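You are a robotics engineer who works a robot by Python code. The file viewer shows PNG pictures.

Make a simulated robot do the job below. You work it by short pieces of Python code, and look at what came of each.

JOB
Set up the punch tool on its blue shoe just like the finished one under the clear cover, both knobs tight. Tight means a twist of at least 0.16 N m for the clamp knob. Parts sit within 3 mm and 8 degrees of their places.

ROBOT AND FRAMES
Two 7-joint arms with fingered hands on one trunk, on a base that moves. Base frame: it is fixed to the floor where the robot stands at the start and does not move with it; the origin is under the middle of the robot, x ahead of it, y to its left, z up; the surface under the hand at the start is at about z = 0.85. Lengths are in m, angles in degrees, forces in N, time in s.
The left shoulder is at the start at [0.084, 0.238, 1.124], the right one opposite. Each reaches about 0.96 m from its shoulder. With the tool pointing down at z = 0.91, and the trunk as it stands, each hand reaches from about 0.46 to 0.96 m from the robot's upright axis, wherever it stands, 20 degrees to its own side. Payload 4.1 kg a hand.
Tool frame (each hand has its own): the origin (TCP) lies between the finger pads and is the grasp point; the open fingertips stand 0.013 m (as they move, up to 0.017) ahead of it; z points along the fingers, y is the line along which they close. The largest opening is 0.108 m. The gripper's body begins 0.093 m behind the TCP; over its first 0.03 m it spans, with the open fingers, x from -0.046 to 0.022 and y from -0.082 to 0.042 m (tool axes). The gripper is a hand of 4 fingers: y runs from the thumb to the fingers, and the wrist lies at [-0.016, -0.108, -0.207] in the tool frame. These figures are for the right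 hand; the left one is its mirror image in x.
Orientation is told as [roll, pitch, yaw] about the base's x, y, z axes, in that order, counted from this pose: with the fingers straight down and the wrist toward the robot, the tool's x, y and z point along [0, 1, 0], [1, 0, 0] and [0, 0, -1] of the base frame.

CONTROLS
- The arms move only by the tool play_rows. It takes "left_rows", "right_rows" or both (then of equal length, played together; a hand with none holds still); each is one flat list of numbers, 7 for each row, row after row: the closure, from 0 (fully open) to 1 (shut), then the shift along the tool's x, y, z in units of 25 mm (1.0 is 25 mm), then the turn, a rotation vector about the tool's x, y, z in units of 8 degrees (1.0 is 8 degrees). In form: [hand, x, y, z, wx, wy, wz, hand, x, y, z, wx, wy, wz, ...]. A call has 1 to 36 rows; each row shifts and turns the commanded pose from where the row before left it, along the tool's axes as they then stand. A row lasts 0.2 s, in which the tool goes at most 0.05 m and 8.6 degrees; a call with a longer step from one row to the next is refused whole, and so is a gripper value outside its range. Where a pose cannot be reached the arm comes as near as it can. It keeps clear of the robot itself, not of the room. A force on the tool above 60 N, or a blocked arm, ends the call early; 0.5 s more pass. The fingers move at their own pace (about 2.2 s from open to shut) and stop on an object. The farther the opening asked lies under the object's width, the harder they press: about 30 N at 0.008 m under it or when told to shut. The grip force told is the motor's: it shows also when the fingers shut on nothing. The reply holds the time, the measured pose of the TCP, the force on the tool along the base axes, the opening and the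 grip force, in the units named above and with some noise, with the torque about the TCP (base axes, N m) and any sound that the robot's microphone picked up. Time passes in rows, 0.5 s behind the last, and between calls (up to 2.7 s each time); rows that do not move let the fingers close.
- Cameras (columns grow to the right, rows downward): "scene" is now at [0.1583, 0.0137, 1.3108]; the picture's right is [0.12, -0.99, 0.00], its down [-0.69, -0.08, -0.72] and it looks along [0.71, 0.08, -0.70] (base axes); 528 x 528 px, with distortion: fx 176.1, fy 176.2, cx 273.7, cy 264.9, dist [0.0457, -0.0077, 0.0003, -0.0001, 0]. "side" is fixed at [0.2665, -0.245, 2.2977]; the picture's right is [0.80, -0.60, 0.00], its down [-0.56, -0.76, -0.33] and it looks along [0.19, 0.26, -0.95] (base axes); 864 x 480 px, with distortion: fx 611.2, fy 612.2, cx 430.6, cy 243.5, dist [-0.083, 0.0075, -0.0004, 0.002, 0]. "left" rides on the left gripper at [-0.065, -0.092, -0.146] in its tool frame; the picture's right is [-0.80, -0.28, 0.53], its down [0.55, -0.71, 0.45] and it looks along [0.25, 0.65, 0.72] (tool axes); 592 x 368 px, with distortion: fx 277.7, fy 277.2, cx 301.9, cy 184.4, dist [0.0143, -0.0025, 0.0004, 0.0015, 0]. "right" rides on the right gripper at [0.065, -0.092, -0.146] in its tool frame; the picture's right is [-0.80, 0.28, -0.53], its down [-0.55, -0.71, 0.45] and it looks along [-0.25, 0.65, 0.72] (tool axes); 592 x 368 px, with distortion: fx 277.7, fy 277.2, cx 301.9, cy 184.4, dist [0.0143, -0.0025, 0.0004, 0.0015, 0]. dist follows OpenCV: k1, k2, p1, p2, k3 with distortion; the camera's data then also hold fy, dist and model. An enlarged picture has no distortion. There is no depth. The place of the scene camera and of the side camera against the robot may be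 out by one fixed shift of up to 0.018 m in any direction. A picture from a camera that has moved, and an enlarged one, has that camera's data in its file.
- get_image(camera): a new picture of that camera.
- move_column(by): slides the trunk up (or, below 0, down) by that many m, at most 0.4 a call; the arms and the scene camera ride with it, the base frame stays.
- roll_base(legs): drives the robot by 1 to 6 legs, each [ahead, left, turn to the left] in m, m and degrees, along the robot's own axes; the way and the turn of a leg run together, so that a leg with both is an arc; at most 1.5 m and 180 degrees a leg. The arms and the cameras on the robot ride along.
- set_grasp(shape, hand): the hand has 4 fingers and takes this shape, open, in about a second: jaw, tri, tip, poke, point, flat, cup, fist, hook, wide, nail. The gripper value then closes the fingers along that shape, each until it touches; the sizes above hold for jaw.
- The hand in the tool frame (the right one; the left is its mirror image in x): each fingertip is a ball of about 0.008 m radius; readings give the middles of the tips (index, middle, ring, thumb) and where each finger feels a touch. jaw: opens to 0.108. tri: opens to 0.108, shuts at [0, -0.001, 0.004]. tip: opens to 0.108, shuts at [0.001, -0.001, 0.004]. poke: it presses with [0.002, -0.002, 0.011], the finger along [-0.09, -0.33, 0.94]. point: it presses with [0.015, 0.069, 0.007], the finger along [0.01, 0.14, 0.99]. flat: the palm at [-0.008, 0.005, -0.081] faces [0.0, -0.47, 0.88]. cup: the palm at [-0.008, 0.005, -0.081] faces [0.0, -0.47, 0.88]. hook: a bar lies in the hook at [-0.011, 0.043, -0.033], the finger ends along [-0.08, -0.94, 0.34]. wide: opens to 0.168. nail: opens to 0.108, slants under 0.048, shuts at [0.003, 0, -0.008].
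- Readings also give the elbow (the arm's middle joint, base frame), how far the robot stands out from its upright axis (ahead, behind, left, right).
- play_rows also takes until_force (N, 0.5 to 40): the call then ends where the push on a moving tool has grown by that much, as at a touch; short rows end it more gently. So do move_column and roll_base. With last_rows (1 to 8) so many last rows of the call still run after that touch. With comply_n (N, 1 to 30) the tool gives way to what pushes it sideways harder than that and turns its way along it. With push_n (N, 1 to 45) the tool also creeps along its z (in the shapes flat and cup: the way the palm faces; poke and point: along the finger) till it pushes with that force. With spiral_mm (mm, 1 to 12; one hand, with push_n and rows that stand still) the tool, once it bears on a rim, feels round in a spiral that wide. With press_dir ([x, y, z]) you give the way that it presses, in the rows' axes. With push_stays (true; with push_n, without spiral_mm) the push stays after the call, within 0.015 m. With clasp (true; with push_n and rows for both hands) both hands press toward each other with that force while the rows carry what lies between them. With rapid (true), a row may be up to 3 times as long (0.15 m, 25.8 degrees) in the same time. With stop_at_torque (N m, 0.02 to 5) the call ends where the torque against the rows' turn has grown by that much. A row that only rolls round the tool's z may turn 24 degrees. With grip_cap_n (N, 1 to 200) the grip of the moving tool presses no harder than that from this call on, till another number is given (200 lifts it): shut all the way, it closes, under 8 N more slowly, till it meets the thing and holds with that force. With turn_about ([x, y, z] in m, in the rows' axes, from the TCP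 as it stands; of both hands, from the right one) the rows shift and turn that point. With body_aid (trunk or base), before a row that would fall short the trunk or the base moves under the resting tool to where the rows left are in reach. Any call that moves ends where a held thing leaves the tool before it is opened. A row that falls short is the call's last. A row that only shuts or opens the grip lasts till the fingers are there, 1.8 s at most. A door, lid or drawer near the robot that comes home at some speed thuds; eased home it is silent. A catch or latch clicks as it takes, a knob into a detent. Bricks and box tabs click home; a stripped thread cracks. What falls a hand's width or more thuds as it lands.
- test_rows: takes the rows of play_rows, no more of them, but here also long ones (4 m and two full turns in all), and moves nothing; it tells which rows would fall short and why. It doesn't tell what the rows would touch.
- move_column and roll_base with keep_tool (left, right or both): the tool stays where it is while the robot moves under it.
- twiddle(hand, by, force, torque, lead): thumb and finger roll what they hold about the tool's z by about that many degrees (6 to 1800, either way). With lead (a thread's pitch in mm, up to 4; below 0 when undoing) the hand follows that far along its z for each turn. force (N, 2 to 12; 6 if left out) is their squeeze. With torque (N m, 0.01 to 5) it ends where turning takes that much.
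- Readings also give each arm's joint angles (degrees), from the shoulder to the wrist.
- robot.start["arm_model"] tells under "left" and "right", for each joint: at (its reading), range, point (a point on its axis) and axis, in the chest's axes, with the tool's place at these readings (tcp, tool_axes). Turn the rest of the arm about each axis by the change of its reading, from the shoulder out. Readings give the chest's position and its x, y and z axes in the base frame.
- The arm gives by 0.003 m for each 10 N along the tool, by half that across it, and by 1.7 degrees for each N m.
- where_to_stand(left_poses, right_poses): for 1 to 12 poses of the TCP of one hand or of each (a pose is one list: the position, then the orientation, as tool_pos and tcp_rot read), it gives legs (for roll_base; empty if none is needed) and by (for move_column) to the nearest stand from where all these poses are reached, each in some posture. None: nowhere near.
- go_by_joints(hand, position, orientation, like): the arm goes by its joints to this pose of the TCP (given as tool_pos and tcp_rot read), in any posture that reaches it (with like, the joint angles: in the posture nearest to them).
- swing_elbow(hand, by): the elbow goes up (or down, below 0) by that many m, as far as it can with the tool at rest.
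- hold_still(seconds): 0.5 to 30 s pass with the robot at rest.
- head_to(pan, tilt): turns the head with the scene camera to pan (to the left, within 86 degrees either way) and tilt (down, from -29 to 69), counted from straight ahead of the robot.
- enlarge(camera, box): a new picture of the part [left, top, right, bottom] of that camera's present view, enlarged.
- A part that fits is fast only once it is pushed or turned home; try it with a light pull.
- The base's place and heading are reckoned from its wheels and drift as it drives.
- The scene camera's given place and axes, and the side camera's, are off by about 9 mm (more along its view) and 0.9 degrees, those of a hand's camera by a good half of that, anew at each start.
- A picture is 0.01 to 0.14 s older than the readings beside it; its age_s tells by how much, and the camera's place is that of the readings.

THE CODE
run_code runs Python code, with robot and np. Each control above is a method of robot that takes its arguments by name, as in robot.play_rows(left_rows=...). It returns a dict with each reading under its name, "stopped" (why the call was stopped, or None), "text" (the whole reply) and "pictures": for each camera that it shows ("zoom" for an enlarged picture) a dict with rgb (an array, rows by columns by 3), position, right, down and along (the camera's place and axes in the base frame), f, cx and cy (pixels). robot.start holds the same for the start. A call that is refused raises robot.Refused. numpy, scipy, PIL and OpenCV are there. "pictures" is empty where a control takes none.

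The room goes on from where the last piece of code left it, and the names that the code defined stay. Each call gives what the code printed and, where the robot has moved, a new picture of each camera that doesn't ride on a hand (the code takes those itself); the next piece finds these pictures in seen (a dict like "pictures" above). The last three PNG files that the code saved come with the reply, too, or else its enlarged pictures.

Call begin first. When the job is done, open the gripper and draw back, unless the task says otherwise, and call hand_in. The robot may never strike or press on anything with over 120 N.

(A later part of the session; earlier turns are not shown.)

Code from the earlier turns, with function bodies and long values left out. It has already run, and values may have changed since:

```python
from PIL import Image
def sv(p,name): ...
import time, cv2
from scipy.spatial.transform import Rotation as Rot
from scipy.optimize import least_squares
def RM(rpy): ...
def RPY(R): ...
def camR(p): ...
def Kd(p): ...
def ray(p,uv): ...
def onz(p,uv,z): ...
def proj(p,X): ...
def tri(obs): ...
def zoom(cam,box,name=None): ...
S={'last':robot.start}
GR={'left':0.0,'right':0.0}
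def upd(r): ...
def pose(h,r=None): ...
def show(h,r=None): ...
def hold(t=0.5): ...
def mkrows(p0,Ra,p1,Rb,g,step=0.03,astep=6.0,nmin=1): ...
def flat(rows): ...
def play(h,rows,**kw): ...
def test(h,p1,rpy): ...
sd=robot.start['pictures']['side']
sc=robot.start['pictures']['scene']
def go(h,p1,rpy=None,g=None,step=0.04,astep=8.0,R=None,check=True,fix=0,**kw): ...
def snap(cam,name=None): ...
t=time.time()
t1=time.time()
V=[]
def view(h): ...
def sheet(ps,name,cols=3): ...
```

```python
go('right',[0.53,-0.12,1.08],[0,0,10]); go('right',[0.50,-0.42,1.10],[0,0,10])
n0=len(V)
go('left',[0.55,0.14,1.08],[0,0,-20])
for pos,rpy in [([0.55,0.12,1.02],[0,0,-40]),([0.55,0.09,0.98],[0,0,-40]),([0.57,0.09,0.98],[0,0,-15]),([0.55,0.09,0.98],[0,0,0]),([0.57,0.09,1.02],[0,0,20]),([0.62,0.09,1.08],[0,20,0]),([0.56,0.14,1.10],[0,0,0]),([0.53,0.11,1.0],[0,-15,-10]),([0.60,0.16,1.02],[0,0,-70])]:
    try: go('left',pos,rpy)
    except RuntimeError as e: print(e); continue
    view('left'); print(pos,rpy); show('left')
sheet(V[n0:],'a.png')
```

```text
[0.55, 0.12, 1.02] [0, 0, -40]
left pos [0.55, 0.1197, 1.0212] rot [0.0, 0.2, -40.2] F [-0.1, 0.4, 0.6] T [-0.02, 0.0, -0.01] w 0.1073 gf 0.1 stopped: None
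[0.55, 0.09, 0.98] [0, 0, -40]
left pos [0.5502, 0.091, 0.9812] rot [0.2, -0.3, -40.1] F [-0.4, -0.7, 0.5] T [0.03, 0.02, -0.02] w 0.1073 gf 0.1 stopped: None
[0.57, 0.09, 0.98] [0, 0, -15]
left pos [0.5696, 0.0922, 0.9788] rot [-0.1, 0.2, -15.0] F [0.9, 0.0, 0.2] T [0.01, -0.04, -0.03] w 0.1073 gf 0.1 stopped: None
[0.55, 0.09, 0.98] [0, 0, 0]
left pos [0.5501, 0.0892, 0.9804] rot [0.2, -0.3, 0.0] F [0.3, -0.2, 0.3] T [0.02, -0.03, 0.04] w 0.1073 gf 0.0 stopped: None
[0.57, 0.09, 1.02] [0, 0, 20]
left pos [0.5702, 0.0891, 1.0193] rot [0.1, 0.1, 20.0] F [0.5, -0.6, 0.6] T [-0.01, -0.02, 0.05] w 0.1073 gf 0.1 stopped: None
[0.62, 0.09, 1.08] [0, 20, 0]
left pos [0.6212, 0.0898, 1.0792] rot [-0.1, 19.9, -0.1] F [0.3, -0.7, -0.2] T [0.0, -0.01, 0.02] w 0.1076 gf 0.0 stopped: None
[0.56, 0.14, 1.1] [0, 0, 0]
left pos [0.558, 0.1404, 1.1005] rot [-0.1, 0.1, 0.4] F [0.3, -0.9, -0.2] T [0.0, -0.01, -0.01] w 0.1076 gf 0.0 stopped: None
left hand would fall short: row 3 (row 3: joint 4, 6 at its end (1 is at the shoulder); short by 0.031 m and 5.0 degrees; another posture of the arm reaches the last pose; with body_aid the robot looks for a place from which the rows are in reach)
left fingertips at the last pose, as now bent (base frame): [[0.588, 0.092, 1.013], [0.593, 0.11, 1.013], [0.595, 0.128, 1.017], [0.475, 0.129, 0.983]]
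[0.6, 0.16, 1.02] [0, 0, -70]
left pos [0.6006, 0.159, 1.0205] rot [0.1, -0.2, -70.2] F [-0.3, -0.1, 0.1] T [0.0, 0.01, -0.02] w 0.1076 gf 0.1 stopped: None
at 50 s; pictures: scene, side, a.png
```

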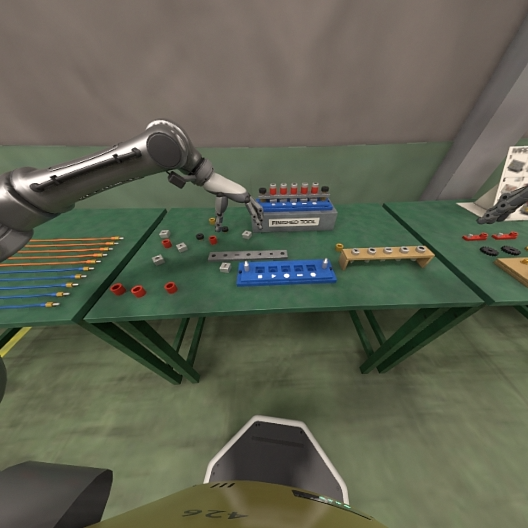

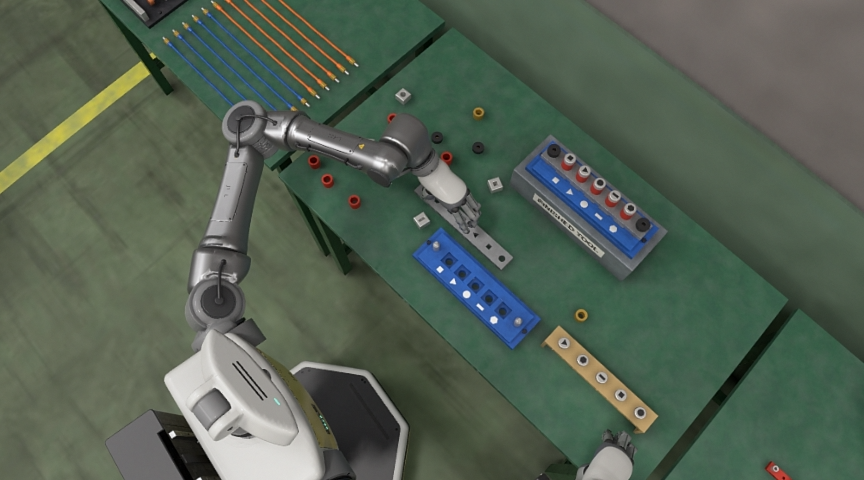

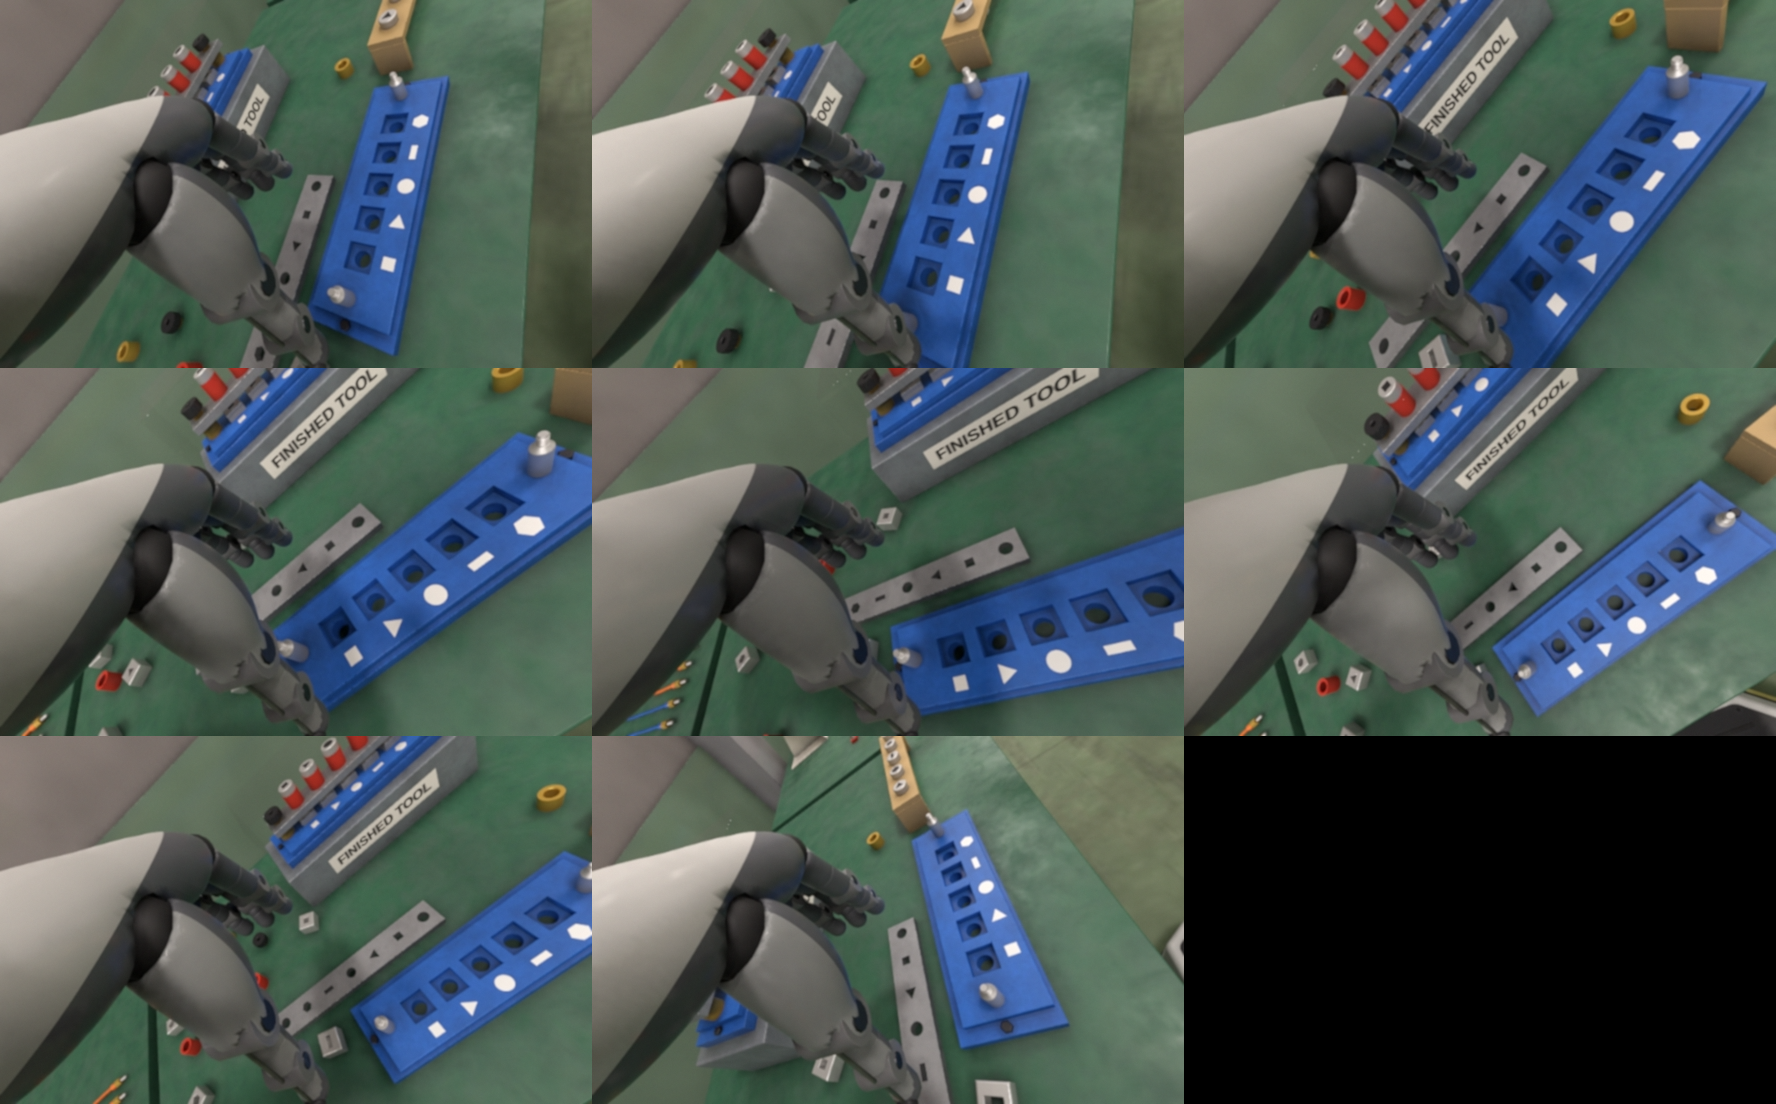

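```python
from scipy import ndimage as ndi
F={}
a=[(155,112),(172,142),(190,173),(209,205),(228,239)]; b=[(53,552-368),(115,575-368),(169,596-368),(216,613-368),(258,630-368)]
for n,u,v in zip(['sq','tr','ci','sl','hx'],a,b): F['s_'+n]=tri([(V[0],u),(V[3],v)])[0]
a=[(267,152),(252,128),(237,105),(223,82),(210,61)]; b=[(213,504-368),(178,485-368),(137,464-368),(91,439-368),(41,413-368)]
for n,u,v in zip(['e1','sq','tr','ci','sl'],a,b): F['p_'+n]=tri([(V[0],u),(V[3],v)])[0]
F['p_hx']=2*F['p_sl']-F['p_ci']
a=[(802-592,769-736),(827-592,786-736),(851-592,801-736),(873-592,817-736),(894-592,830-736)]
for n,u in zip(['sq','tr','ci','sl','hx'],a): F['r_'+n]=onz(V[7],u,0.945)
print(F)
def blob(p,uv,kind,rad=22,tol=6):
    im=p['rgb'].astype(float);H,W=im.shape[:2];u,v=int(round(uv[0])),int(round(uv[1]))
    if not(3<u<W-3 and 3<v<H-3): return None
    x0,x1,y0,y1=max(0,u-rad),min(W,u+rad+1),max(0,v-rad),min(H,v+rad+1)
    c=im[y0:y1,x0:x1]
    ch=c[...,0] if kind=='w' else -c[...,0]
    yy,xx=np.mgrid[y0:y1,x0:x1];d=np.hypot(xx-uv[0],yy-uv[1])
    g=ndi.gaussian_filter(ch,0.7)
    k=np.argmax(np.where(d<=tol,g,-1e9));fg=g.flat[k]
    if kind=='w':
        if fg<140: return None
        th=(fg+35)/2
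    else:
        if fg<-75: return None
        th=(fg-120)/2
    lab,n=ndi.label(ch>th);l=lab.flat[k]
    if l==0: return None
    m=lab==l
    if m[0].any() or m[-1].any() or m[:,0].any() or m[:,-1].any(): return None
    md=ndi.binary_dilation(m,iterations=2);ring=ndi.binary_dilation(md,iterations=1)&~md
    bg=np.median(ch[ring]); 
    if np.percentile(np.abs(ch[ring]-bg),85)>22: return None
    fgv=np.median(ch[m])
    al=np.clip((ch-bg)/(fgv-bg),0,1)*md; al=np.clip((al-0.1)/0.8,0,1)
    return np.array([(al*xx).sum()/al.sum(),(al*yy).sum()/al.sum()])
def nomcam(p):  # nominal mount from given pose
    return p['tR'].T@(p['position']-p['tp']), p['tR'].T@camR(p)
for i in [0,3,9,12]: print(nomcam(V[i]))
```

```text
{'s_sq': array([0.5426, 0.0919, 0.878 ]), 's_tr': array([0.5492, 0.0499, 0.8774]), 's_ci': array([0.5554, 0.007 , 0.878 ]), 's_sl': array([ 0.5633, -0.035 ,  0.876 ]), 's_hx': array([ 0.5696, -0.0785,  0.8751]), 'p_e1': array([0.6824, 0.0291, 0.8618]), 'p_sq': array([0.6709, 0.0686, 0.8684]), 'p_tr': array([0.6629, 0.1101, 0.8691]), 'p_ci': array([0.6571, 0.1532, 0.8691]), 'p_sl': array([0.6534, 0.1969, 0.8656]), 'p_hx': array([0.6496, 0.2406, 0.8621]), 'r_sq': array([0.9057, 0.0943, 0.945 ]), 'r_tr': array([0.9122, 0.0488, 0.945 ]), 'r_ci': array([0.922 , 0.0035, 0.945 ]), 'r_sl': array([ 0.9258, -0.0435,  0.945 ]), 'r_hx': array([ 0.9356, -0.0888,  0.945 ])}
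(array([ 0.0656, -0.0924, -0.1459]), array([[-0.7973, -0.5493, -0.2501],
       [ 0.2831, -0.7064,  0.6487],
       [-0.533 ,  0.4464,  0.7187]]))
(array([ 0.0652, -0.091 , -0.1441]), array([[-0.7964, -0.5503, -0.251 ],
       [ 0.2819, -0.7048,  0.651 ],
       [-0.5351,  0.4477,  0.7164]]))
(array([-0.065 , -0.0922, -0.1454]), array([[-0.7965,  0.5502,  0.2508],
       [-0.2825, -0.7053,  0.6502],
       [ 0.5346,  0.447 ,  0.7172]]))
(array([-0.065 , -0.0922, -0.1461]), array([[-0.7987,  0.5487,  0.2469],
       [-0.285 , -0.7064,  0.6479],
       [ 0.5299,  0.4471,  0.7206]]))
at 50 s; pictures: none, as the robot has not moved
```

```python
for p in V:
    t,Rm=nomcam(p); print(p['h'],t*1000, Rot.from_matrix(Rm).as_euler('xyz',degrees=True),p['age_s'])
CAL={'left':np.zeros(6),'right':np.zeros(6),'side':np.zeros(6),'scene':np.zeros(6)}
def corr(p,c=None,cam=None):
    cam=cam or p['h']; c=CAL[cam] if c is None else c
    Rc=camR(p); q=dict(p); q['position']=np.array(p['position'])+Rc@c[:3]; R2=Rc@Rot.from_rotvec(c[3:]).as_matrix()
    q['right'],q['down'],q['along']=R2.T; return q
def detect(tol):
    O=[]
    for i,p in enumerate(V):
        q=corr(p)
        for n,X in F.items():
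            uv=proj(q,X)[0]
            b=blob(p,uv,'d' if n[0]=='p' else 'w',tol=tol)
            if b is not None and np.linalg.norm(b-uv)<tol+3: O.append((i,n,b))
    return O
def BA(O,views):
    names=sorted(set(n for _,n,_ in O))
    def res(x,raw=False):
        C={'left':x[:6],'right':x[6:12]}; Xs=dict(zip(names,x[12:].reshape(-1,3)))
        qs=[corr(p,C[p['h']]) for p in views]
        e=np.array([proj(qs[i],Xs[n])[0]-b for i,n,b in O])
        if raw: return e
        return np.r_[e.ravel(),x[:3]/0.005*.3,x[6:9]/0.005*.3,x[3:6]/0.01*.3,x[9:12]/0.01*.3]
    x0=np.r_[CAL['left'],CAL['right'],np.concatenate([F[n] for n in names])]
    s=least_squares(res,x0,loss='soft_l1',f_scale=0.5,x_scale=0.001)
    return s.x,names,res(s.x,True)
for tol in [7,4]:
    O=detect(tol); x,names,e=BA(O,V)
    CAL['left'],CAL['right']=x[:6],x[6:12]; F.update(dict(zip(names,x[12:].reshape(-1,3))))
    print(len(O),np.median(np.linalg.norm(e,axis=1)),np.sqrt((e**2).mean()))
print(CAL)
for n in names: print(n,F[n],sum(o[1]==n for o in O))
for i in range(len(V)):
    m=np.array([o[0]==i for o in O]); print(i,m.sum(),e[m].mean(0),e[m].std(0))
```

```text
right [  65.5869  -92.4153 -145.8689] [ 31.8464  32.2109 160.4518] 0.038
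right [  64.0303  -91.631  -146.5375] [ 31.7071  32.2533 160.374 ] 0.028
right [  65.3965  -92.249  -145.4791] [ 32.0008  32.0782 160.4605] 0.028
right [  65.2413  -91.014  -144.1   ] [ 32.0025  32.3515 160.5094] 0.045
right [  67.0207  -91.9364 -146.0529] [ 31.9193  32.1305 160.5164] 0.045
right [  66.3043  -92.3466 -144.8459] [ 31.9141  32.2078 160.491 ] 0.028
right [  64.6131  -92.5335 -145.8502] [ 31.9423  32.4085 160.3673] 0.028
right [  67.1323  -91.817  -147.3566] [ 32.0343  32.2082 160.6373] 0.028
right [  64.1255  -92.4603 -147.4158] [ 31.9664  32.1752 160.5744] 0.028
left [ -64.9588  -92.2496 -145.3789] [  31.9352  -32.3164 -160.4725] 0.032
left [ -64.9726  -92.2144 -146.3125] [  32.04    -32.1009 -160.4813] 0.049
left [ -67.7294  -92.3739 -145.1605] [  32.0418  -32.4143 -160.6774] 0.033
left [ -64.9904  -92.2374 -146.1127] [  31.8198  -32.0019 -160.3618] 0.033
left [ -65.7843  -93.3575 -146.5523] [  32.1397  -32.1288 -160.5632] 0.033
left [ -64.821   -92.6612 -146.6081] [  31.8797  -32.2017 -160.3763] 0.033
left [ -64.7204  -91.1056 -144.9285] [  31.8887  -32.0551 -160.27  ] 0.033
left [ -62.3158  -92.2708 -146.232 ] [  31.9744  -32.0389 -160.5091] 0.043
176 0.5659484354874221 0.5743465109412049
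192 0.610041074630433 0.5975194215225325
{'left': array([ 0.004 , -0.0012,  0.0074, -0.0067,  0.0067, -0.0106]), 'right': array([ 0.002 , -0.0029, -0.0006, -0.006 , -0.0054, -0.0018]), 'side': array([0., 0., 0., 0., 0., 0.]), 'scene': array([0., 0., 0., 0., 0., 0.])}
p_ci [0.663  0.1593 0.8617] 13
p_e1 [0.6824 0.0297 0.8621] 16
p_hx [0.6503 0.246  0.8609] 7
p_sl [0.6572 0.2027 0.8611] 10
p_sq [0.6758 0.073  0.862 ] 16
p_tr [0.6694 0.1159 0.8619] 14
r_ci [ 0.8901 -0.0014  0.9637] 5
r_hx [ 0.9016 -0.0875  0.9649] 8
r_sl [ 0.8963 -0.0447  0.9641] 9
r_sq [0.8758 0.0854 0.9647] 9
r_tr [0.8823 0.0422 0.9648] 8
s_ci [0.5561 0.0081 0.8769] 16
s_hx [ 0.5692 -0.0782  0.8767] 15
s_sl [ 0.5627 -0.035   0.8769] 16
s_sq [0.5431 0.0943 0.8765] 14
s_tr [0.5496 0.0513 0.8768] 16
0 13 [-0.1446 -0.0536] [0.1605 0.0726]
1 11 [-0.0771 -0.2765] [0.1566 0.1366]
2 15 [1.0841 0.7876] [0.4039 0.1938]
3 13 [-0.6075 -0.3926] [0.5652 0.4669]
4 8 [1.2798 0.0417] [0.6028 0.2862]
5 4 [-0.4414  0.0601] [0.6182 0.1019]
6 12 [-0.4619 -0.3504] [0.1745 0.2685]
7 13 [0.6953 0.9482] [0.399 0.195]
8 11 [-0.5738 -0.4453] [0.1817 0.3247]
9 12 [-0.1125 -0.2155] [0.1041 0.1423]
10 8 [-0.2051  0.5822] [0.1331 0.2075]
11 11 [-0.9959 -0.004 ] [0.2372 0.2134]
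12 11 [ 0.4561 -0.6987] [0.3302 0.2076]
13 12 [-0.1808  0.3004] [0.3356 0.3358]
14 13 [ 0.4554 -0.2384] [0.179  0.2004]
15 15 [-0.077   0.2615] [0.245  0.1014]
16 10 [0.4032 0.0492] [0.2154 0.1684]
at 50 s; pictures: none, as the robot has not moved
```

```python
MOUNT={}
for h in ['left','right']:
    ts=[nomcam(p) for p in V if p['h']==h]
    MOUNT[h]=(np.mean([t for t,_ in ts],0),Rot.from_matrix([r for _,r in ts]).mean().as_matrix())
print(MOUNT)
def fromtool(p,w=1.0):
    t,Rm=MOUNT[p['h']]; q=dict(p); pos=p['tp']+p['tR']@t; Rc=p['tR']@Rm
    q['position']=w*pos+(1-w)*np.array(p['position'])
    Rc=Rot.from_matrix([Rc,camR(p)]).mean(weights=[w+1e-9,1-w+1e-9]).as_matrix()
    q['right'],q['down'],q['along']=Rc.T; return q
for w in [0,0.5,1.0]:
    x,names,e=BA(O,[fromtool(p,w) for p in V])
    print(w,np.median(np.linalg.norm(e,axis=1)),np.sqrt((e**2).mean()),x[:12], x[12:].reshape(-1,3)[names.index('s_ci')])
```

```text
{'left': (array([-0.065 , -0.0923, -0.1459]), array([[-0.7979,  0.5492,  0.2485],
       [-0.2831, -0.7053,  0.6499],
       [ 0.5322,  0.4482,  0.7182]])), 'right': (array([ 0.0655, -0.092 , -0.1459]), array([[-0.7974, -0.5493, -0.2499],
       [ 0.2826, -0.7058,  0.6496],
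       [-0.5332,  0.4474,  0.718 ]]))}
0 0.6100411356077214 0.5975194280214038 [ 0.004  -0.0012  0.0074 -0.0067  0.0067 -0.0106  0.002  -0.0029 -0.0006 -0.006  -0.0054 -0.0018] [0.5561 0.0081 0.8769]
0.5 0.4286906125574689 0.3648361666449237 [ 0.0053 -0.0006  0.007  -0.0075  0.0039 -0.0094  0.0016 -0.0015 -0.0005 -0.0038 -0.0062 -0.0015] [0.5553 0.0085 0.876 ]
1.0 0.4382678526896244 0.43673563435997587 [ 0.0071  0.0005  0.0066 -0.0071  0.0004 -0.0076  0.0008  0.0004 -0.0005 -0.0009 -0.0068  0.0008] [0.5544 0.0088 0.8746]
at 50 s; pictures: none, as the robot has not moved
```

```python
def BA2(O,views,sig=(0.0005,0.002),spx=0.12):
    names=sorted(set(n for _,n,_ in O)); nv=len(views)
    idx=np.array([o[0] for o in O]); ni=np.array([names.index(o[1]) for o in O]); B=np.array([o[2] for o in O])
    def res(x,raw=False):
        C={'left':x[:6],'right':x[6:12]}; D=x[12:12+6*nv].reshape(nv,6); Xs=x[12+6*nv:].reshape(-1,3)
        e=np.zeros((len(O),2))
        for i,p in enumerate(views):
            m=idx==i
            if m.any(): e[m]=proj(corr(p,C[p['h']]+D[i]),Xs[ni[m]])-B[m]
        if raw: return e
        e=e/spx; e=np.sign(e)*np.sqrt(2*(np.sqrt(1+e**2/2.25)-1)*2.25)
        return np.r_[e.ravel(),x[:3]/0.005,x[6:9]/0.005,x[3:6]/0.01,x[9:12]/0.01,(D[:,:3]/sig[0]).ravel(),(D[:,3:]/sig[1]).ravel()]
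    x0=np.r_[CAL['left'],CAL['right'],np.zeros(6*nv),np.concatenate([F[n] for n in names])]
    s=least_squares(res,x0,x_scale=0.001)
    cov=np.linalg.inv(s.jac.T@s.jac)
    return s.x,names,res(s.x,True),np.sqrt(np.diag(cov))
VV=[fromtool(p,0.6) for p in V]
x,names,e,sdv=BA2(O,VV)
print(np.sqrt((e**2).mean()),np.median(np.abs(e)))
print(x[:12],sdv[:12]); nv=len(V)
print(x[12:12+6*nv].reshape(nv,6)*1000)
CAL['left'],CAL['right']=x[:6],x[6:12]; F.update(dict(zip(names,x[12+6*nv:].reshape(-1,3))))
for n,s_ in zip(names,sdv[12+6*nv:].reshape(-1,3)): print(n,F[n],s_)
for k in 'spr':
    Q=np.array([F[k+'_'+n] for n in ['sq','tr','ci','sl','hx']]); d=np.diff(Q,axis=0); print(k,np.linalg.norm(d,axis=1),np.degrees(np.arctan2(d[:,1],d[:,0])))
```

```text
0.060748470663268064 0.031031089195220574
[ 0.0065  0.0013  0.0064 -0.0026 -0.0001 -0.0109  0.0015 -0.0011 -0.0015 -0.0021 -0.0053 -0.0015] [0.0008 0.0006 0.0011 0.0015 0.0014 0.0017 0.0007 0.0007 0.001  0.0016 0.0015 0.0016]
[[-0.3932  0.0011  0.1202 -0.2819 -1.3475 -0.1139]
 [ 0.1143 -0.2547 -0.0892 -0.8477  0.1506  0.1539]
 [ 0.3176  0.3279  0.104  -0.5021 -0.4163  0.6869]
 [-0.018  -0.0203 -0.5477  0.6264  0.2438  0.2997]
 [ 0.0529 -0.1548  0.4106  0.3641  0.2371  0.4723]
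 [-0.068   0.1517 -0.2227 -0.2354  0.2845 -0.7299]
 [-0.2265  0.0094  0.8125 -0.2411 -0.0301 -0.8968]
 [ 0.5206  0.1999 -0.5523  0.0638  0.6117  0.2134]
 [-0.2849 -0.2709 -0.0504  0.9706  0.0557 -0.1452]
 [ 0.1033 -0.1367  0.3617 -0.334  -0.3878  1.2862]
 [-0.0359  0.0163 -0.0849 -0.2771  0.0769  0.1187]
 [-0.1926 -0.2108  0.084   1.2316 -1.6628 -1.1748]
 [ 0.2924 -0.4917  0.4734 -0.0097  1.0838 -0.2982]
 [-0.2402  0.2672  0.2635  0.6299 -0.5019 -0.5792]
 [-0.0668  0.1859 -0.6346  0.028   0.6993  0.1793]
 [ 0.2079 -0.0208 -0.2633 -0.9734  0.3189  1.2809]
 [-0.0036  0.403  -0.1356 -0.3994  0.3728 -1.2505]]
p_ci [0.6619 0.1602 0.8615] [0.0005 0.0005 0.0012]
p_e1 [0.6816 0.0304 0.8619] [0.0004 0.0004 0.0012]
p_hx [0.6487 0.2464 0.8614] [0.0007 0.0007 0.0012]
p_sl [0.6557 0.2038 0.8612] [0.0006 0.0006 0.0012]
p_sq [0.675  0.0737 0.8617] [0.0004 0.0005 0.0012]
p_tr [0.6685 0.1167 0.8617] [0.0005 0.0005 0.0012]
r_ci [ 0.8879 -0.0008  0.9655] [0.0009 0.0007 0.0013]
r_hx [ 0.9008 -0.0871  0.9658] [0.0009 0.0007 0.0012]
r_sl [ 0.8947 -0.0439  0.9656] [0.0008 0.0007 0.0012]
r_sq [0.8747 0.0856 0.9655] [0.0008 0.0007 0.0012]
r_tr [0.8814 0.0423 0.9655] [0.0008 0.0007 0.0012]
s_ci [0.5552 0.0086 0.8758] [0.0004 0.0004 0.0011]
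s_hx [ 0.5683 -0.078   0.8758] [0.0004 0.0004 0.0011]
s_sl [ 0.5619 -0.0346  0.8759] [0.0004 0.0004 0.0011]
s_sq [0.542  0.0951 0.8757] [0.0004 0.0004 0.0011]
s_tr [0.5486 0.0518 0.8757] [0.0004 0.0004 0.0011]
s [0.0438 0.0437 0.0437 0.0438] [-81.3477 -81.4094 -81.1866 -81.4804]
p [0.0436 0.0439 0.0441 0.0432] [98.54   98.6349 98.0812 99.4113]
r [0.0438 0.0436 0.0436 0.0436] [-81.2125 -81.4596 -80.991  -81.9165]
at 50 s; pictures: none, as the robot has not moved
```

```python
go('left',[0.58,0.20,1.10],[0,0,-40]); go('left',[0.52,0.60,1.10],[0,0,-10]); hold()
def fixcal(cam,boxes,tol,rad):
    ps=[zoom(cam,b) for b in boxes]
    for it,tl in enumerate(tol):
        Ob=[]
        for p in ps:
            q=corr(p,cam=cam)
            for n,X in F.items():
                uv=proj(q,X)[0]; b=blob(p,uv,'d' if n[0]=='p' else 'w',rad=rad,tol=tl)
                if b is not None: Ob.append((p,n,b))
        def res(c): return np.r_[np.concatenate([proj(corr(p,c,cam),F[n])[0]-b for p,n,b in Ob]),c[:3]/0.02*.3,c[3:]/0.02*.3]
        s=least_squares(res,CAL[cam],loss='soft_l1',x_scale=0.001); CAL[cam]=s.x
        print(cam,len(Ob),s.x,np.sqrt((s.fun[:-6]**2).mean()))
    return ps,Ob,s.fun[:-6].reshape(-1,2)
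# coarse from manual clicks
def coarse(cam,p,obs):
    def res(c): return np.r_[np.concatenate([proj(corr(p,c,cam),F[n])[0]-b for n,b in obs]),c[:3]/0.02,c[3:]/0.02]
    s=least_squares(res,np.zeros(6),x_scale=0.001); CAL[cam]=s.x; print(s.x,s.fun)
coarse('side',sd,[('s_sq',(440,269.5)),('s_hx',(493,319)),('s_ci',(466,294)),('r_sq',(555,180)),('r_hx',(613,229)),('p_e1',(502,258.5)),('p_ci',(463,223))])
coarse('scene',sc,[('s_sq',(260.5,276)),('s_hx',(314,274)),('r_sq',(274,205.5)),('r_hx',(315,204.5)),('p_e1',(283,253)),('p_ci',(248.5,254))])
ps,Ob,e=fixcal('side',[[400,170,580,340],[510,140,680,270]],[8,3],30); print(e)
ps2,Ob2,e=fixcal('scene',[[200,190,345,300]],[4,2],20); print(e)
sv(ps[0],'a.png')
```

```text
[ 0.0049 -0.0025  0.0214  0.0062 -0.0056  0.0025] [-0.0249 -0.5391  0.5206  0.5127  0.3715 -0.0933  0.2092  0.4118 -0.6534  0.0299 -0.254  -0.2441 -0.1521 -0.1169  0.2434 -0.1268  1.0711  0.3096 -0.2793
  0.1261]
[0.002  0.0089 0.0023 0.0106 0.0094 0.0049] [ 0.0666 -0.119  -0.6439  0.3374  0.2599 -0.5677 -0.1496 -0.4073 -0.0154  0.4132  0.6055  0.3093  0.1001  0.4434  0.1149  0.5282  0.4722  0.243 ]
side 23 [-0.0033  0.0072  0.0304  0.0131  0.0004  0.0035] 0.14743157235602264
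side 23 [-0.0033  0.0072  0.0304  0.0131  0.0004  0.0035] 0.1474437820439666
[[-0.1884 -0.1188]
 [-0.113  -0.0161]
 [-0.0766  0.0819]
 [ 0.0568  0.0113]
 [ 0.1209  0.2895]
 [ 0.1171  0.125 ]
 [ 0.0221  0.0297]
 [ 0.1238  0.0485]
 [ 0.037  -0.0804]
 [-0.0401 -0.5423]
 [ 0.0529  0.1598]
 [-0.0347  0.1029]
 [ 0.1708  0.176 ]
 [ 0.0275  0.1306]
 [ 0.057  -0.1909]
 [-0.2118  0.0387]
 [ 0.0993  0.0316]
 [ 0.0013 -0.0466]
 [-0.1104  0.0479]
 [ 0.1356  0.0612]
 [-0.0019  0.0561]
 [ 0.0918 -0.324 ]
 [-0.3077 -0.0782]]
scene 15 [ 0.002   0.0028  0.0084 -0.0011  0.0107  0.0101] 0.07380907004504393
scene 16 [ 0.0021  0.0028  0.0084 -0.001   0.0106  0.0101] 0.07455256143203944
[[-0.0123 -0.0156]
 [-0.0285 -0.0112]
 [-0.0371  0.0353]
 [ 0.0252 -0.0299]
 [ 0.04    0.106 ]
 [ 0.0526 -0.0577]
 [-0.0044 -0.0481]
 [ 0.1014  0.0037]
 [-0.0454 -0.0278]
 [-0.25   -0.0263]
 [ 0.1721  0.0419]
 [ 0.1228  0.0427]
 [-0.0206  0.0349]
 [ 0.0663  0.0136]
 [-0.1029 -0.0282]
 [-0.0829 -0.0448]]
at 55 s; pictures: scene, side, a.png
```

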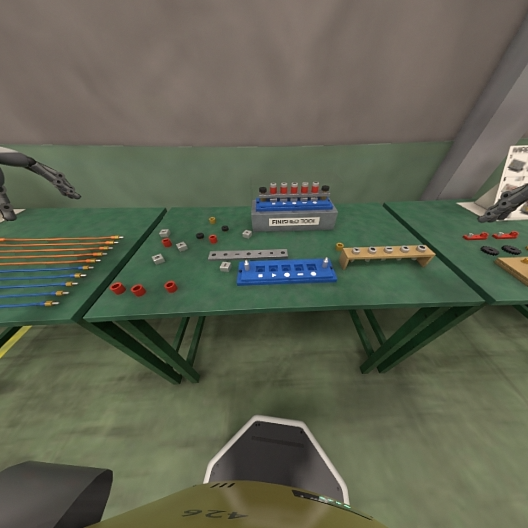

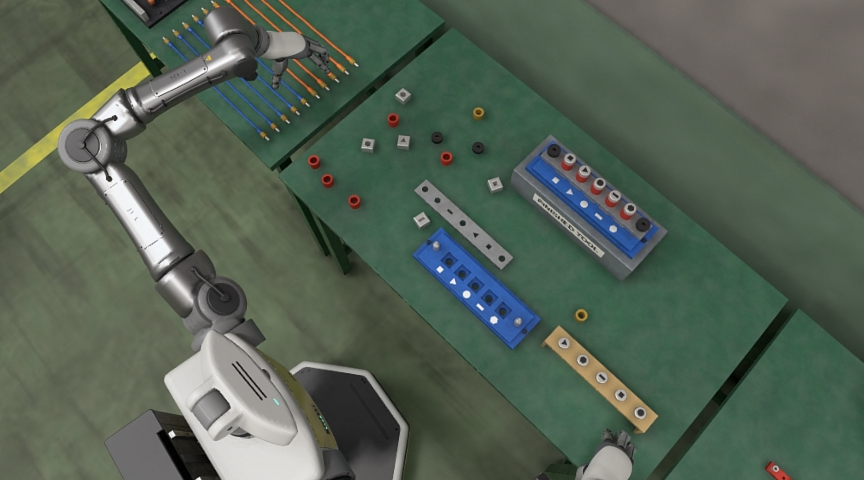

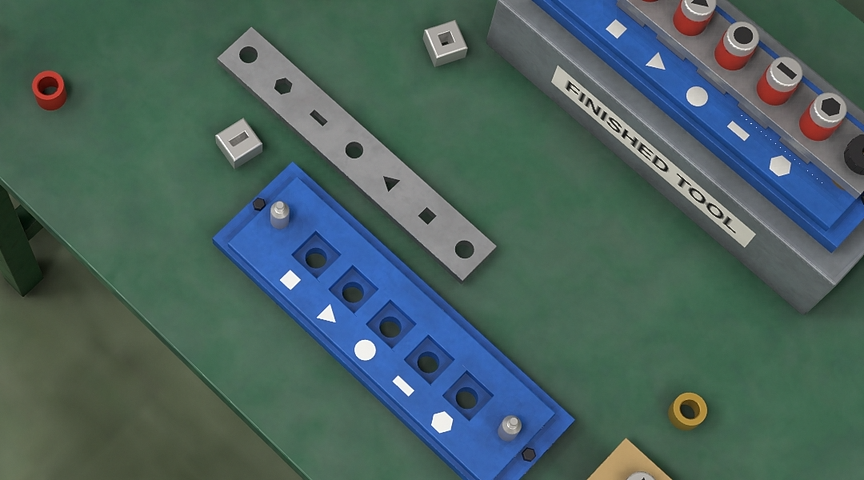

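```python
from PIL import ImageDraw
YAW=8.63
def Rz(a): return Rot.from_euler('z',a,degrees=True).as_matrix()
def cz(cam,X,half=72,aspect=None):
    # zoom round a world point, corrected
    base=snap0(cam); uv=proj(base,X)[0]; H,W=base['rgb'].shape[:2]
    hw=half; hh=half*H/W
    u=min(max(uv[0],hw),W-hw); v=min(max(uv[1],hh),H-hh)
    p=zoom(cam,[round(u-hw),round(v-hh),round(u+hw),round(v+hh)])
    return fin(p,cam)
def fin(p,cam):
    p=dict(p); p['h']=cam
    if cam in('left','right'):
        p['tp'],p['tR']=pose(cam); p=fromtool(p,0.6)
    return corr(p)
_sc={}
def snap0(cam):
    key=(cam,S['last']['clock']) if cam!='side' else cam
    if key not in _sc: _sc[key]=fin(snap(cam),cam)
    return _sc[key]
def ortho(p,c,w,hh,res=0.0002,yaw=None,grid=0.01):
    yaw=YAW if yaw is None else yaw
    nx,ny=int(w/res),int(hh/res)
    jj,ii=np.meshgrid(np.arange(nx),np.arange(ny))
    L=np.stack([-(ii-ny/2)*res,-(jj-nx/2)*res,0*ii],-1).reshape(-1,3)
    uv=proj(p,L@Rz(yaw).T+np.array(c)).reshape(ny,nx,2).astype(np.float32)
    im=cv2.remap(p['rgb'],uv[...,0],uv[...,1],cv2.INTER_CUBIC)
    if grid:
        im=im.copy()
        for k in range(-40,41):
            for m in range(-40,41):
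                x=int(round(nx/2+k*grid/res));y=int(round(ny/2+m*grid/res))
                if 0<x<nx-1 and 0<y<ny-1: im[y-1:y+2,x]=(255,255,0) if (k or m) else (255,0,255); im[y,x-1:x+2]=(255,255,0) if (k or m) else (255,0,255)
    return im
def si(im,name): Image.fromarray(im).save(name)
c0=F['s_ci']+Rz(YAW)@[0.03,0,0]
pS=zoom('side',[402,225,552,352]); pS=fin(pS,'side')
pS1=cz('side',c0+Rz(YAW)@[0,0.08,0]); pS2=cz('side',c0+Rz(YAW)@[0,-0.08,0])
si(np.hstack([ortho(pS1,c0+Rz(YAW)@[0,0.08,0],0.16,0.12),ortho(pS2,c0+Rz(YAW)@[0,-0.08,0],0.16,0.12)]),'a.png')
c1=F['p_ci']
pP1=cz('side',c1+Rz(YAW)@[0,0.08,0]); pP2=cz('side',c1+Rz(YAW)@[0,-0.08,0])
si(np.hstack([ortho(pP1,c1+Rz(YAW)@[0,0.08,0],0.16,0.06),ortho(pP2,c1+Rz(YAW)@[0,-0.08,0],0.16,0.06)]),'b.png')
```

```text
at 55 s; pictures: a.png, b.png
```

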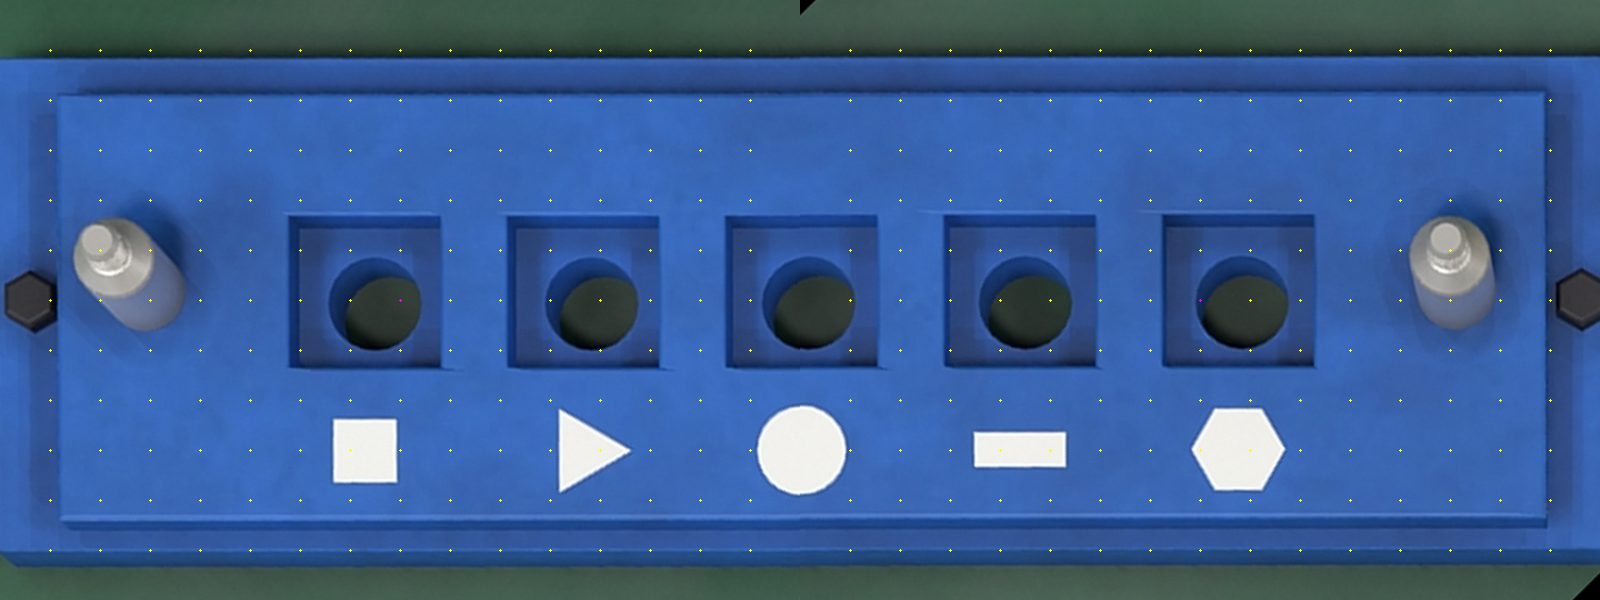

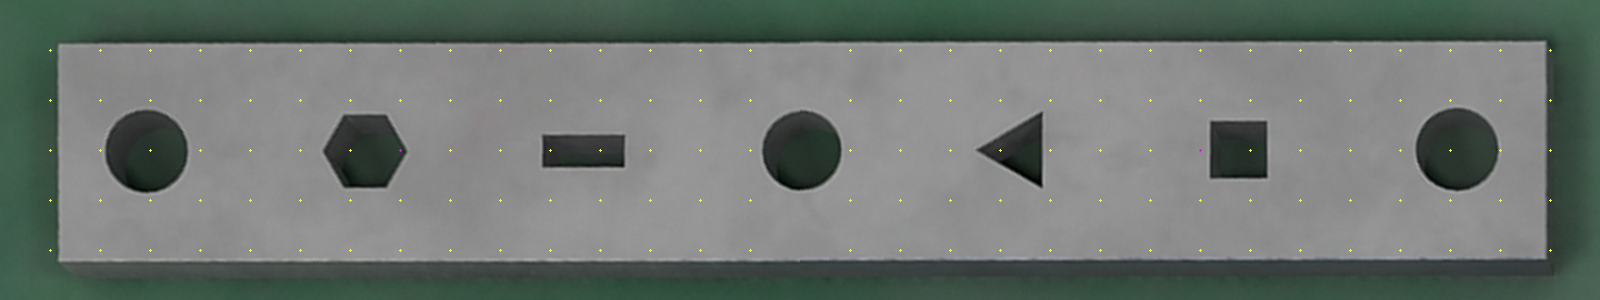

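```python
SH0=F['s_ci']+Rz(YAW)@[0.0318,0,0]; PITCH=0.0437
def ST(k,z=None):  # station k=-3..3 (left post .. right post)
    X=SH0+Rz(YAW)@[0,-k*PITCH,0]
    if z is not None: X[2]=z
    return X
sdc=snap0('side'); scc=snap0('scene')
rough={'d_ci':(402.5,94.5),'d_tr':(403.5,140.5),'d_hx':(368.5,143.5),'d_sq':(494.5,183),'d_sl':(421.5,218),
'r1':(314,160),'r2':(327.5,179),'r3':(355,200),'r4':(393.5,118.5),'r5':(446.5,156.5),'b1':(478.5,111),'b2':(582,314),'k1':(436.5,136.5),'k2':(478,147)}
P0={n:onz(sdc,uv,0.872) for n,uv in rough.items()}
ZS={};ZC={}
for n,X in P0.items():
    ZS[n]=cz('side',X); ZC[n]=cz('scene',X,44)
def row(ims): return np.hstack(ims)
dn=['d_sq','d_tr','d_ci','d_sl','d_hx']
si(np.vstack([row([ortho(ZS[n],P0[n],0.06,0.06) for n in dn]),row([ortho(ZC[n],P0[n],0.06,0.06) for n in dn])]),'a.png')
on=['r1','r3','b1','b2','k1']
si(np.vstack([row([ortho(ZS[n],P0[n],0.06,0.06) for n in on]),row([ortho(ZC[n],P0[n],0.06,0.06) for n in on])]),'b.png')
print(P0)
```

```text
{'d_ci': array([0.7562, 0.5448, 0.872 ]), 'd_tr': array([0.6768, 0.4299, 0.872 ]), 'd_hx': array([0.5993, 0.4772, 0.872 ]), 'd_sq': array([0.7895, 0.1947, 0.872 ]), 'd_sl': array([0.586 , 0.2281, 0.872 ]), 'r1': array([0.4601, 0.5222, 0.872 ]), 'r2': array([0.4584, 0.4562, 0.872 ]), 'r3': array([0.4818, 0.3663, 0.872 ]), 'r4': array([0.6941, 0.4989, 0.872 ]), 'r5': array([0.7378, 0.3263, 0.872 ]), 'b1': array([0.8871, 0.3832, 0.872 ]), 'b2': array([ 0.7432, -0.1907,  0.872 ]), 'k1': array([0.7522, 0.3882, 0.872 ]), 'k2': array([0.8195, 0.2997, 0.872 ])}
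at 55 s; pictures: a.png, b.png
```

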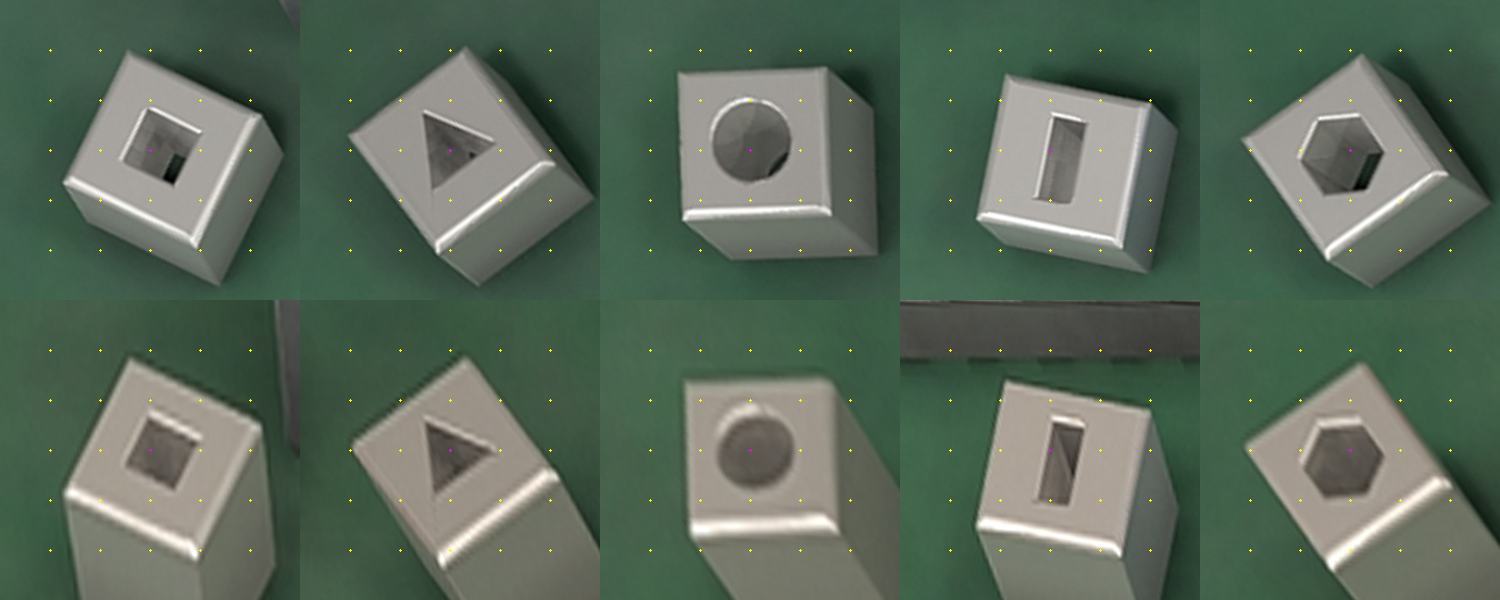

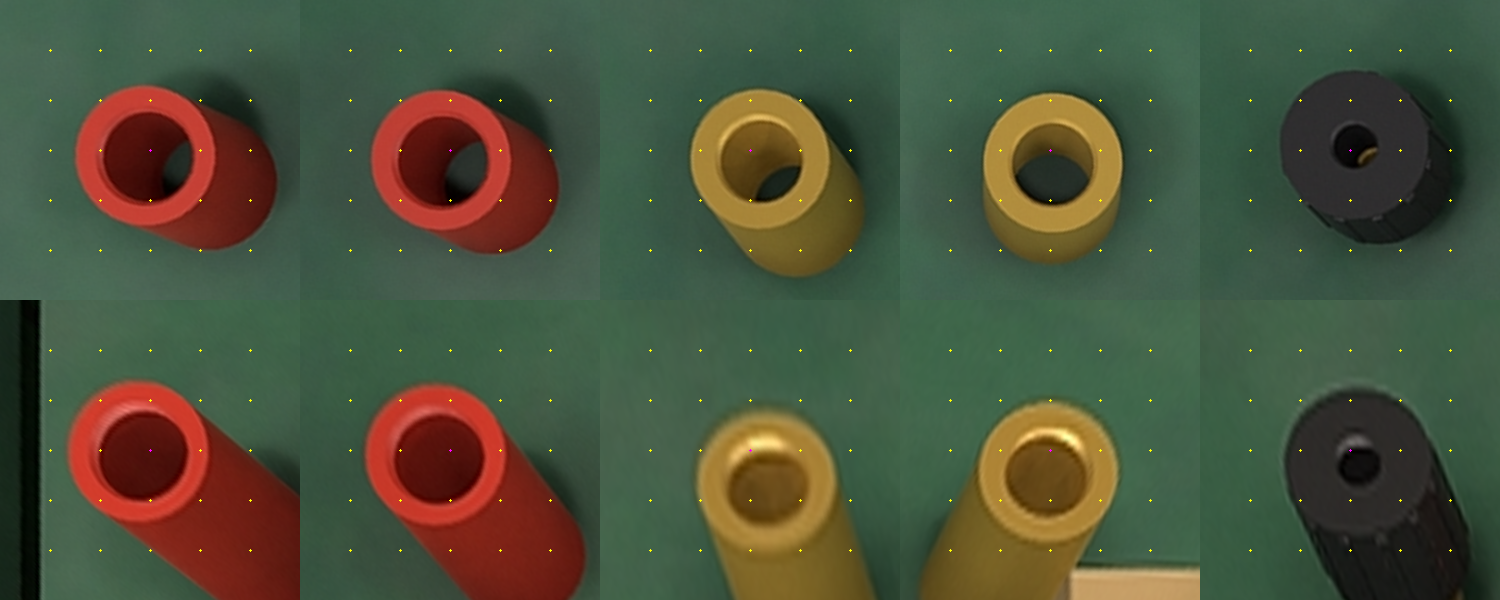

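```python
FIXED=[n for n in F if n[0] in 'sr']
def pnp(p,names=None,sig=(0.0006,0.002),verbose=False):
    # refine corrected raw picture p on the fixed symbols
    names=names or FIXED
    Ob=[]
    for n in names:
        uv=proj(p,F[n])[0]; b=blob(p,uv,'d' if n[0]=='p' else 'w',tol=3)
        if b is not None and np.linalg.norm(b-uv)<4: Ob.append((n,b))
    if len(Ob)<2: return p,np.zeros(6),0
    Xs=np.array([F[n] for n,_ in Ob]);B=np.array([b for _,b in Ob])
    def res(c):
        e=(proj(corr(p,c),Xs)-B).ravel()/0.08
        e=np.sign(e)*np.sqrt(2*(np.sqrt(1+e**2/2.25)-1)*2.25)
        return np.r_[e,c[:3]/sig[0],c[3:]/sig[1]]
    s=least_squares(res,np.zeros(6),x_scale=0.001)
    if verbose: print(len(Ob),s.x*1000,np.abs(proj(corr(p,s.x),Xs)-B).max())
    return corr(p,s.x),s.x,len(Ob)
def mount(h):
    t,Rm=MOUNT[h]; c=CAL[h]; return t+Rm@c[:3], Rm@Rot.from_rotvec(c[3:]).as_matrix()
def tool_from_cam(p):
    t,Rm=mount(p['h']); Rt=camR(p)@Rm.T; return p['position']-Rt@t,Rt
def vispose(h,names=None):
    p,c,n=pnp(fin(snap(h),h),names); return (*tool_from_cam(p),n)
upd(robot.set_grasp(shape='tri',hand='left'))
go('left',[0.58,0.25,1.08],[0,0,YAW]); go('left',[0.585,0.09,0.98],[0,0,YAW])
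cum=np.zeros(3);Rn=RM([0,0,YAW])
for d in [[0,0,0],[0,0,0],[0.001,0,0],[0.001,0,0],[-0.001,0,0],[0,0.001,0],[0,-0.002,0],[0,0,-0.01],[0,0,-0.01],[0,0,0.02],[0,0.02,0],[0,-0.02,0],[0.0005,0,0]]:
    play('left',[[0,*(Rn.T@d/0.025),0,0,0]]); cum+=d
    p0,Ra=pose('left'); pv,Rv,n=vispose('left',list(F))
    print(d,'read',(p0-cum)*1000,RPY(Ra).round(2),'vis',((pv-cum)*1000).round(2),RPY(Rv).round(2),n)
snap('left','a.png')
```

```text
[0, 0, 0] read [585.7  92.9 978.8] [-0.  -0.3  8.5] vis [586.2   91.84 979.35] [-0.   -0.3   8.43] 10
[0, 0, 0] read [585.6  93.  978.8] [-0.  -0.3  8.5] vis [586.11  91.88 979.36] [ 0.   -0.29  8.44] 10
[0.001, 0, 0] read [584.6  92.9 978.7] [-0.  -0.3  8.5] vis [585.1   91.82 979.34] [ 0.   -0.3   8.43] 10
[0.001, 0, 0] read [585.   91.2 978.5] [ 0.  -0.2  8.5] vis [585.81  91.13 979.04] [ 0.05 -0.29  8.44] 10
[-0.001, 0, 0] read [584.7  91.8 978.6] [-0.  -0.3  8.5] vis [585.85  91.71 978.79] [-0.01 -0.31  8.43] 10
[0, 0.001, 0] read [587.3  91.1 978.2] [-0.  -0.3  8.5] vis [585.91  91.23 979.2 ] [ 0.02 -0.3   8.43] 10
[0, -0.002, 0] read [587.6  91.8 979.4] [ 0.  -0.2  8.5] vis [586.17  91.05 979.22] [-0.01 -0.27  8.44] 10
[0, 0, -0.01] read [586.   92.6 978.4] [ 0.  -0.2  8.5] vis [585.33  92.51 978.32] [ 0.01 -0.27  8.44] 10
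[0, 0, -0.01] read [585.8  92.  977.4] [ 0.  -0.2  8.5] vis [586.52  91.62 978.46] [-0.01 -0.27  8.46] 9
[0, 0, 0.02] read [584.5  91.4 977.1] [-0.1 -0.3  8.5] vis [585.27  90.89 977.64] [-0.06 -0.33  8.38] 10
[0, 0.02, 0] read [585.8  91.1 977.8] [-0.  -0.3  8.5] vis [585.09  90.74 978.04] [-0.01 -0.28  8.43] 10
[0, -0.02, 0] read [585.9  90.1 978.2] [ 0.  -0.2  8.5] vis [585.46  90.11 978.2 ] [ 0.08 -0.28  8.41] 10
[0.0005, 0, 0] read [586.1  91.3 978.9] [ 0.  -0.2  8.5] vis [585.85  90.56 978.54] [-0.01 -0.27  8.43] 10
at 67 s; pictures: scene, side, a.png
```

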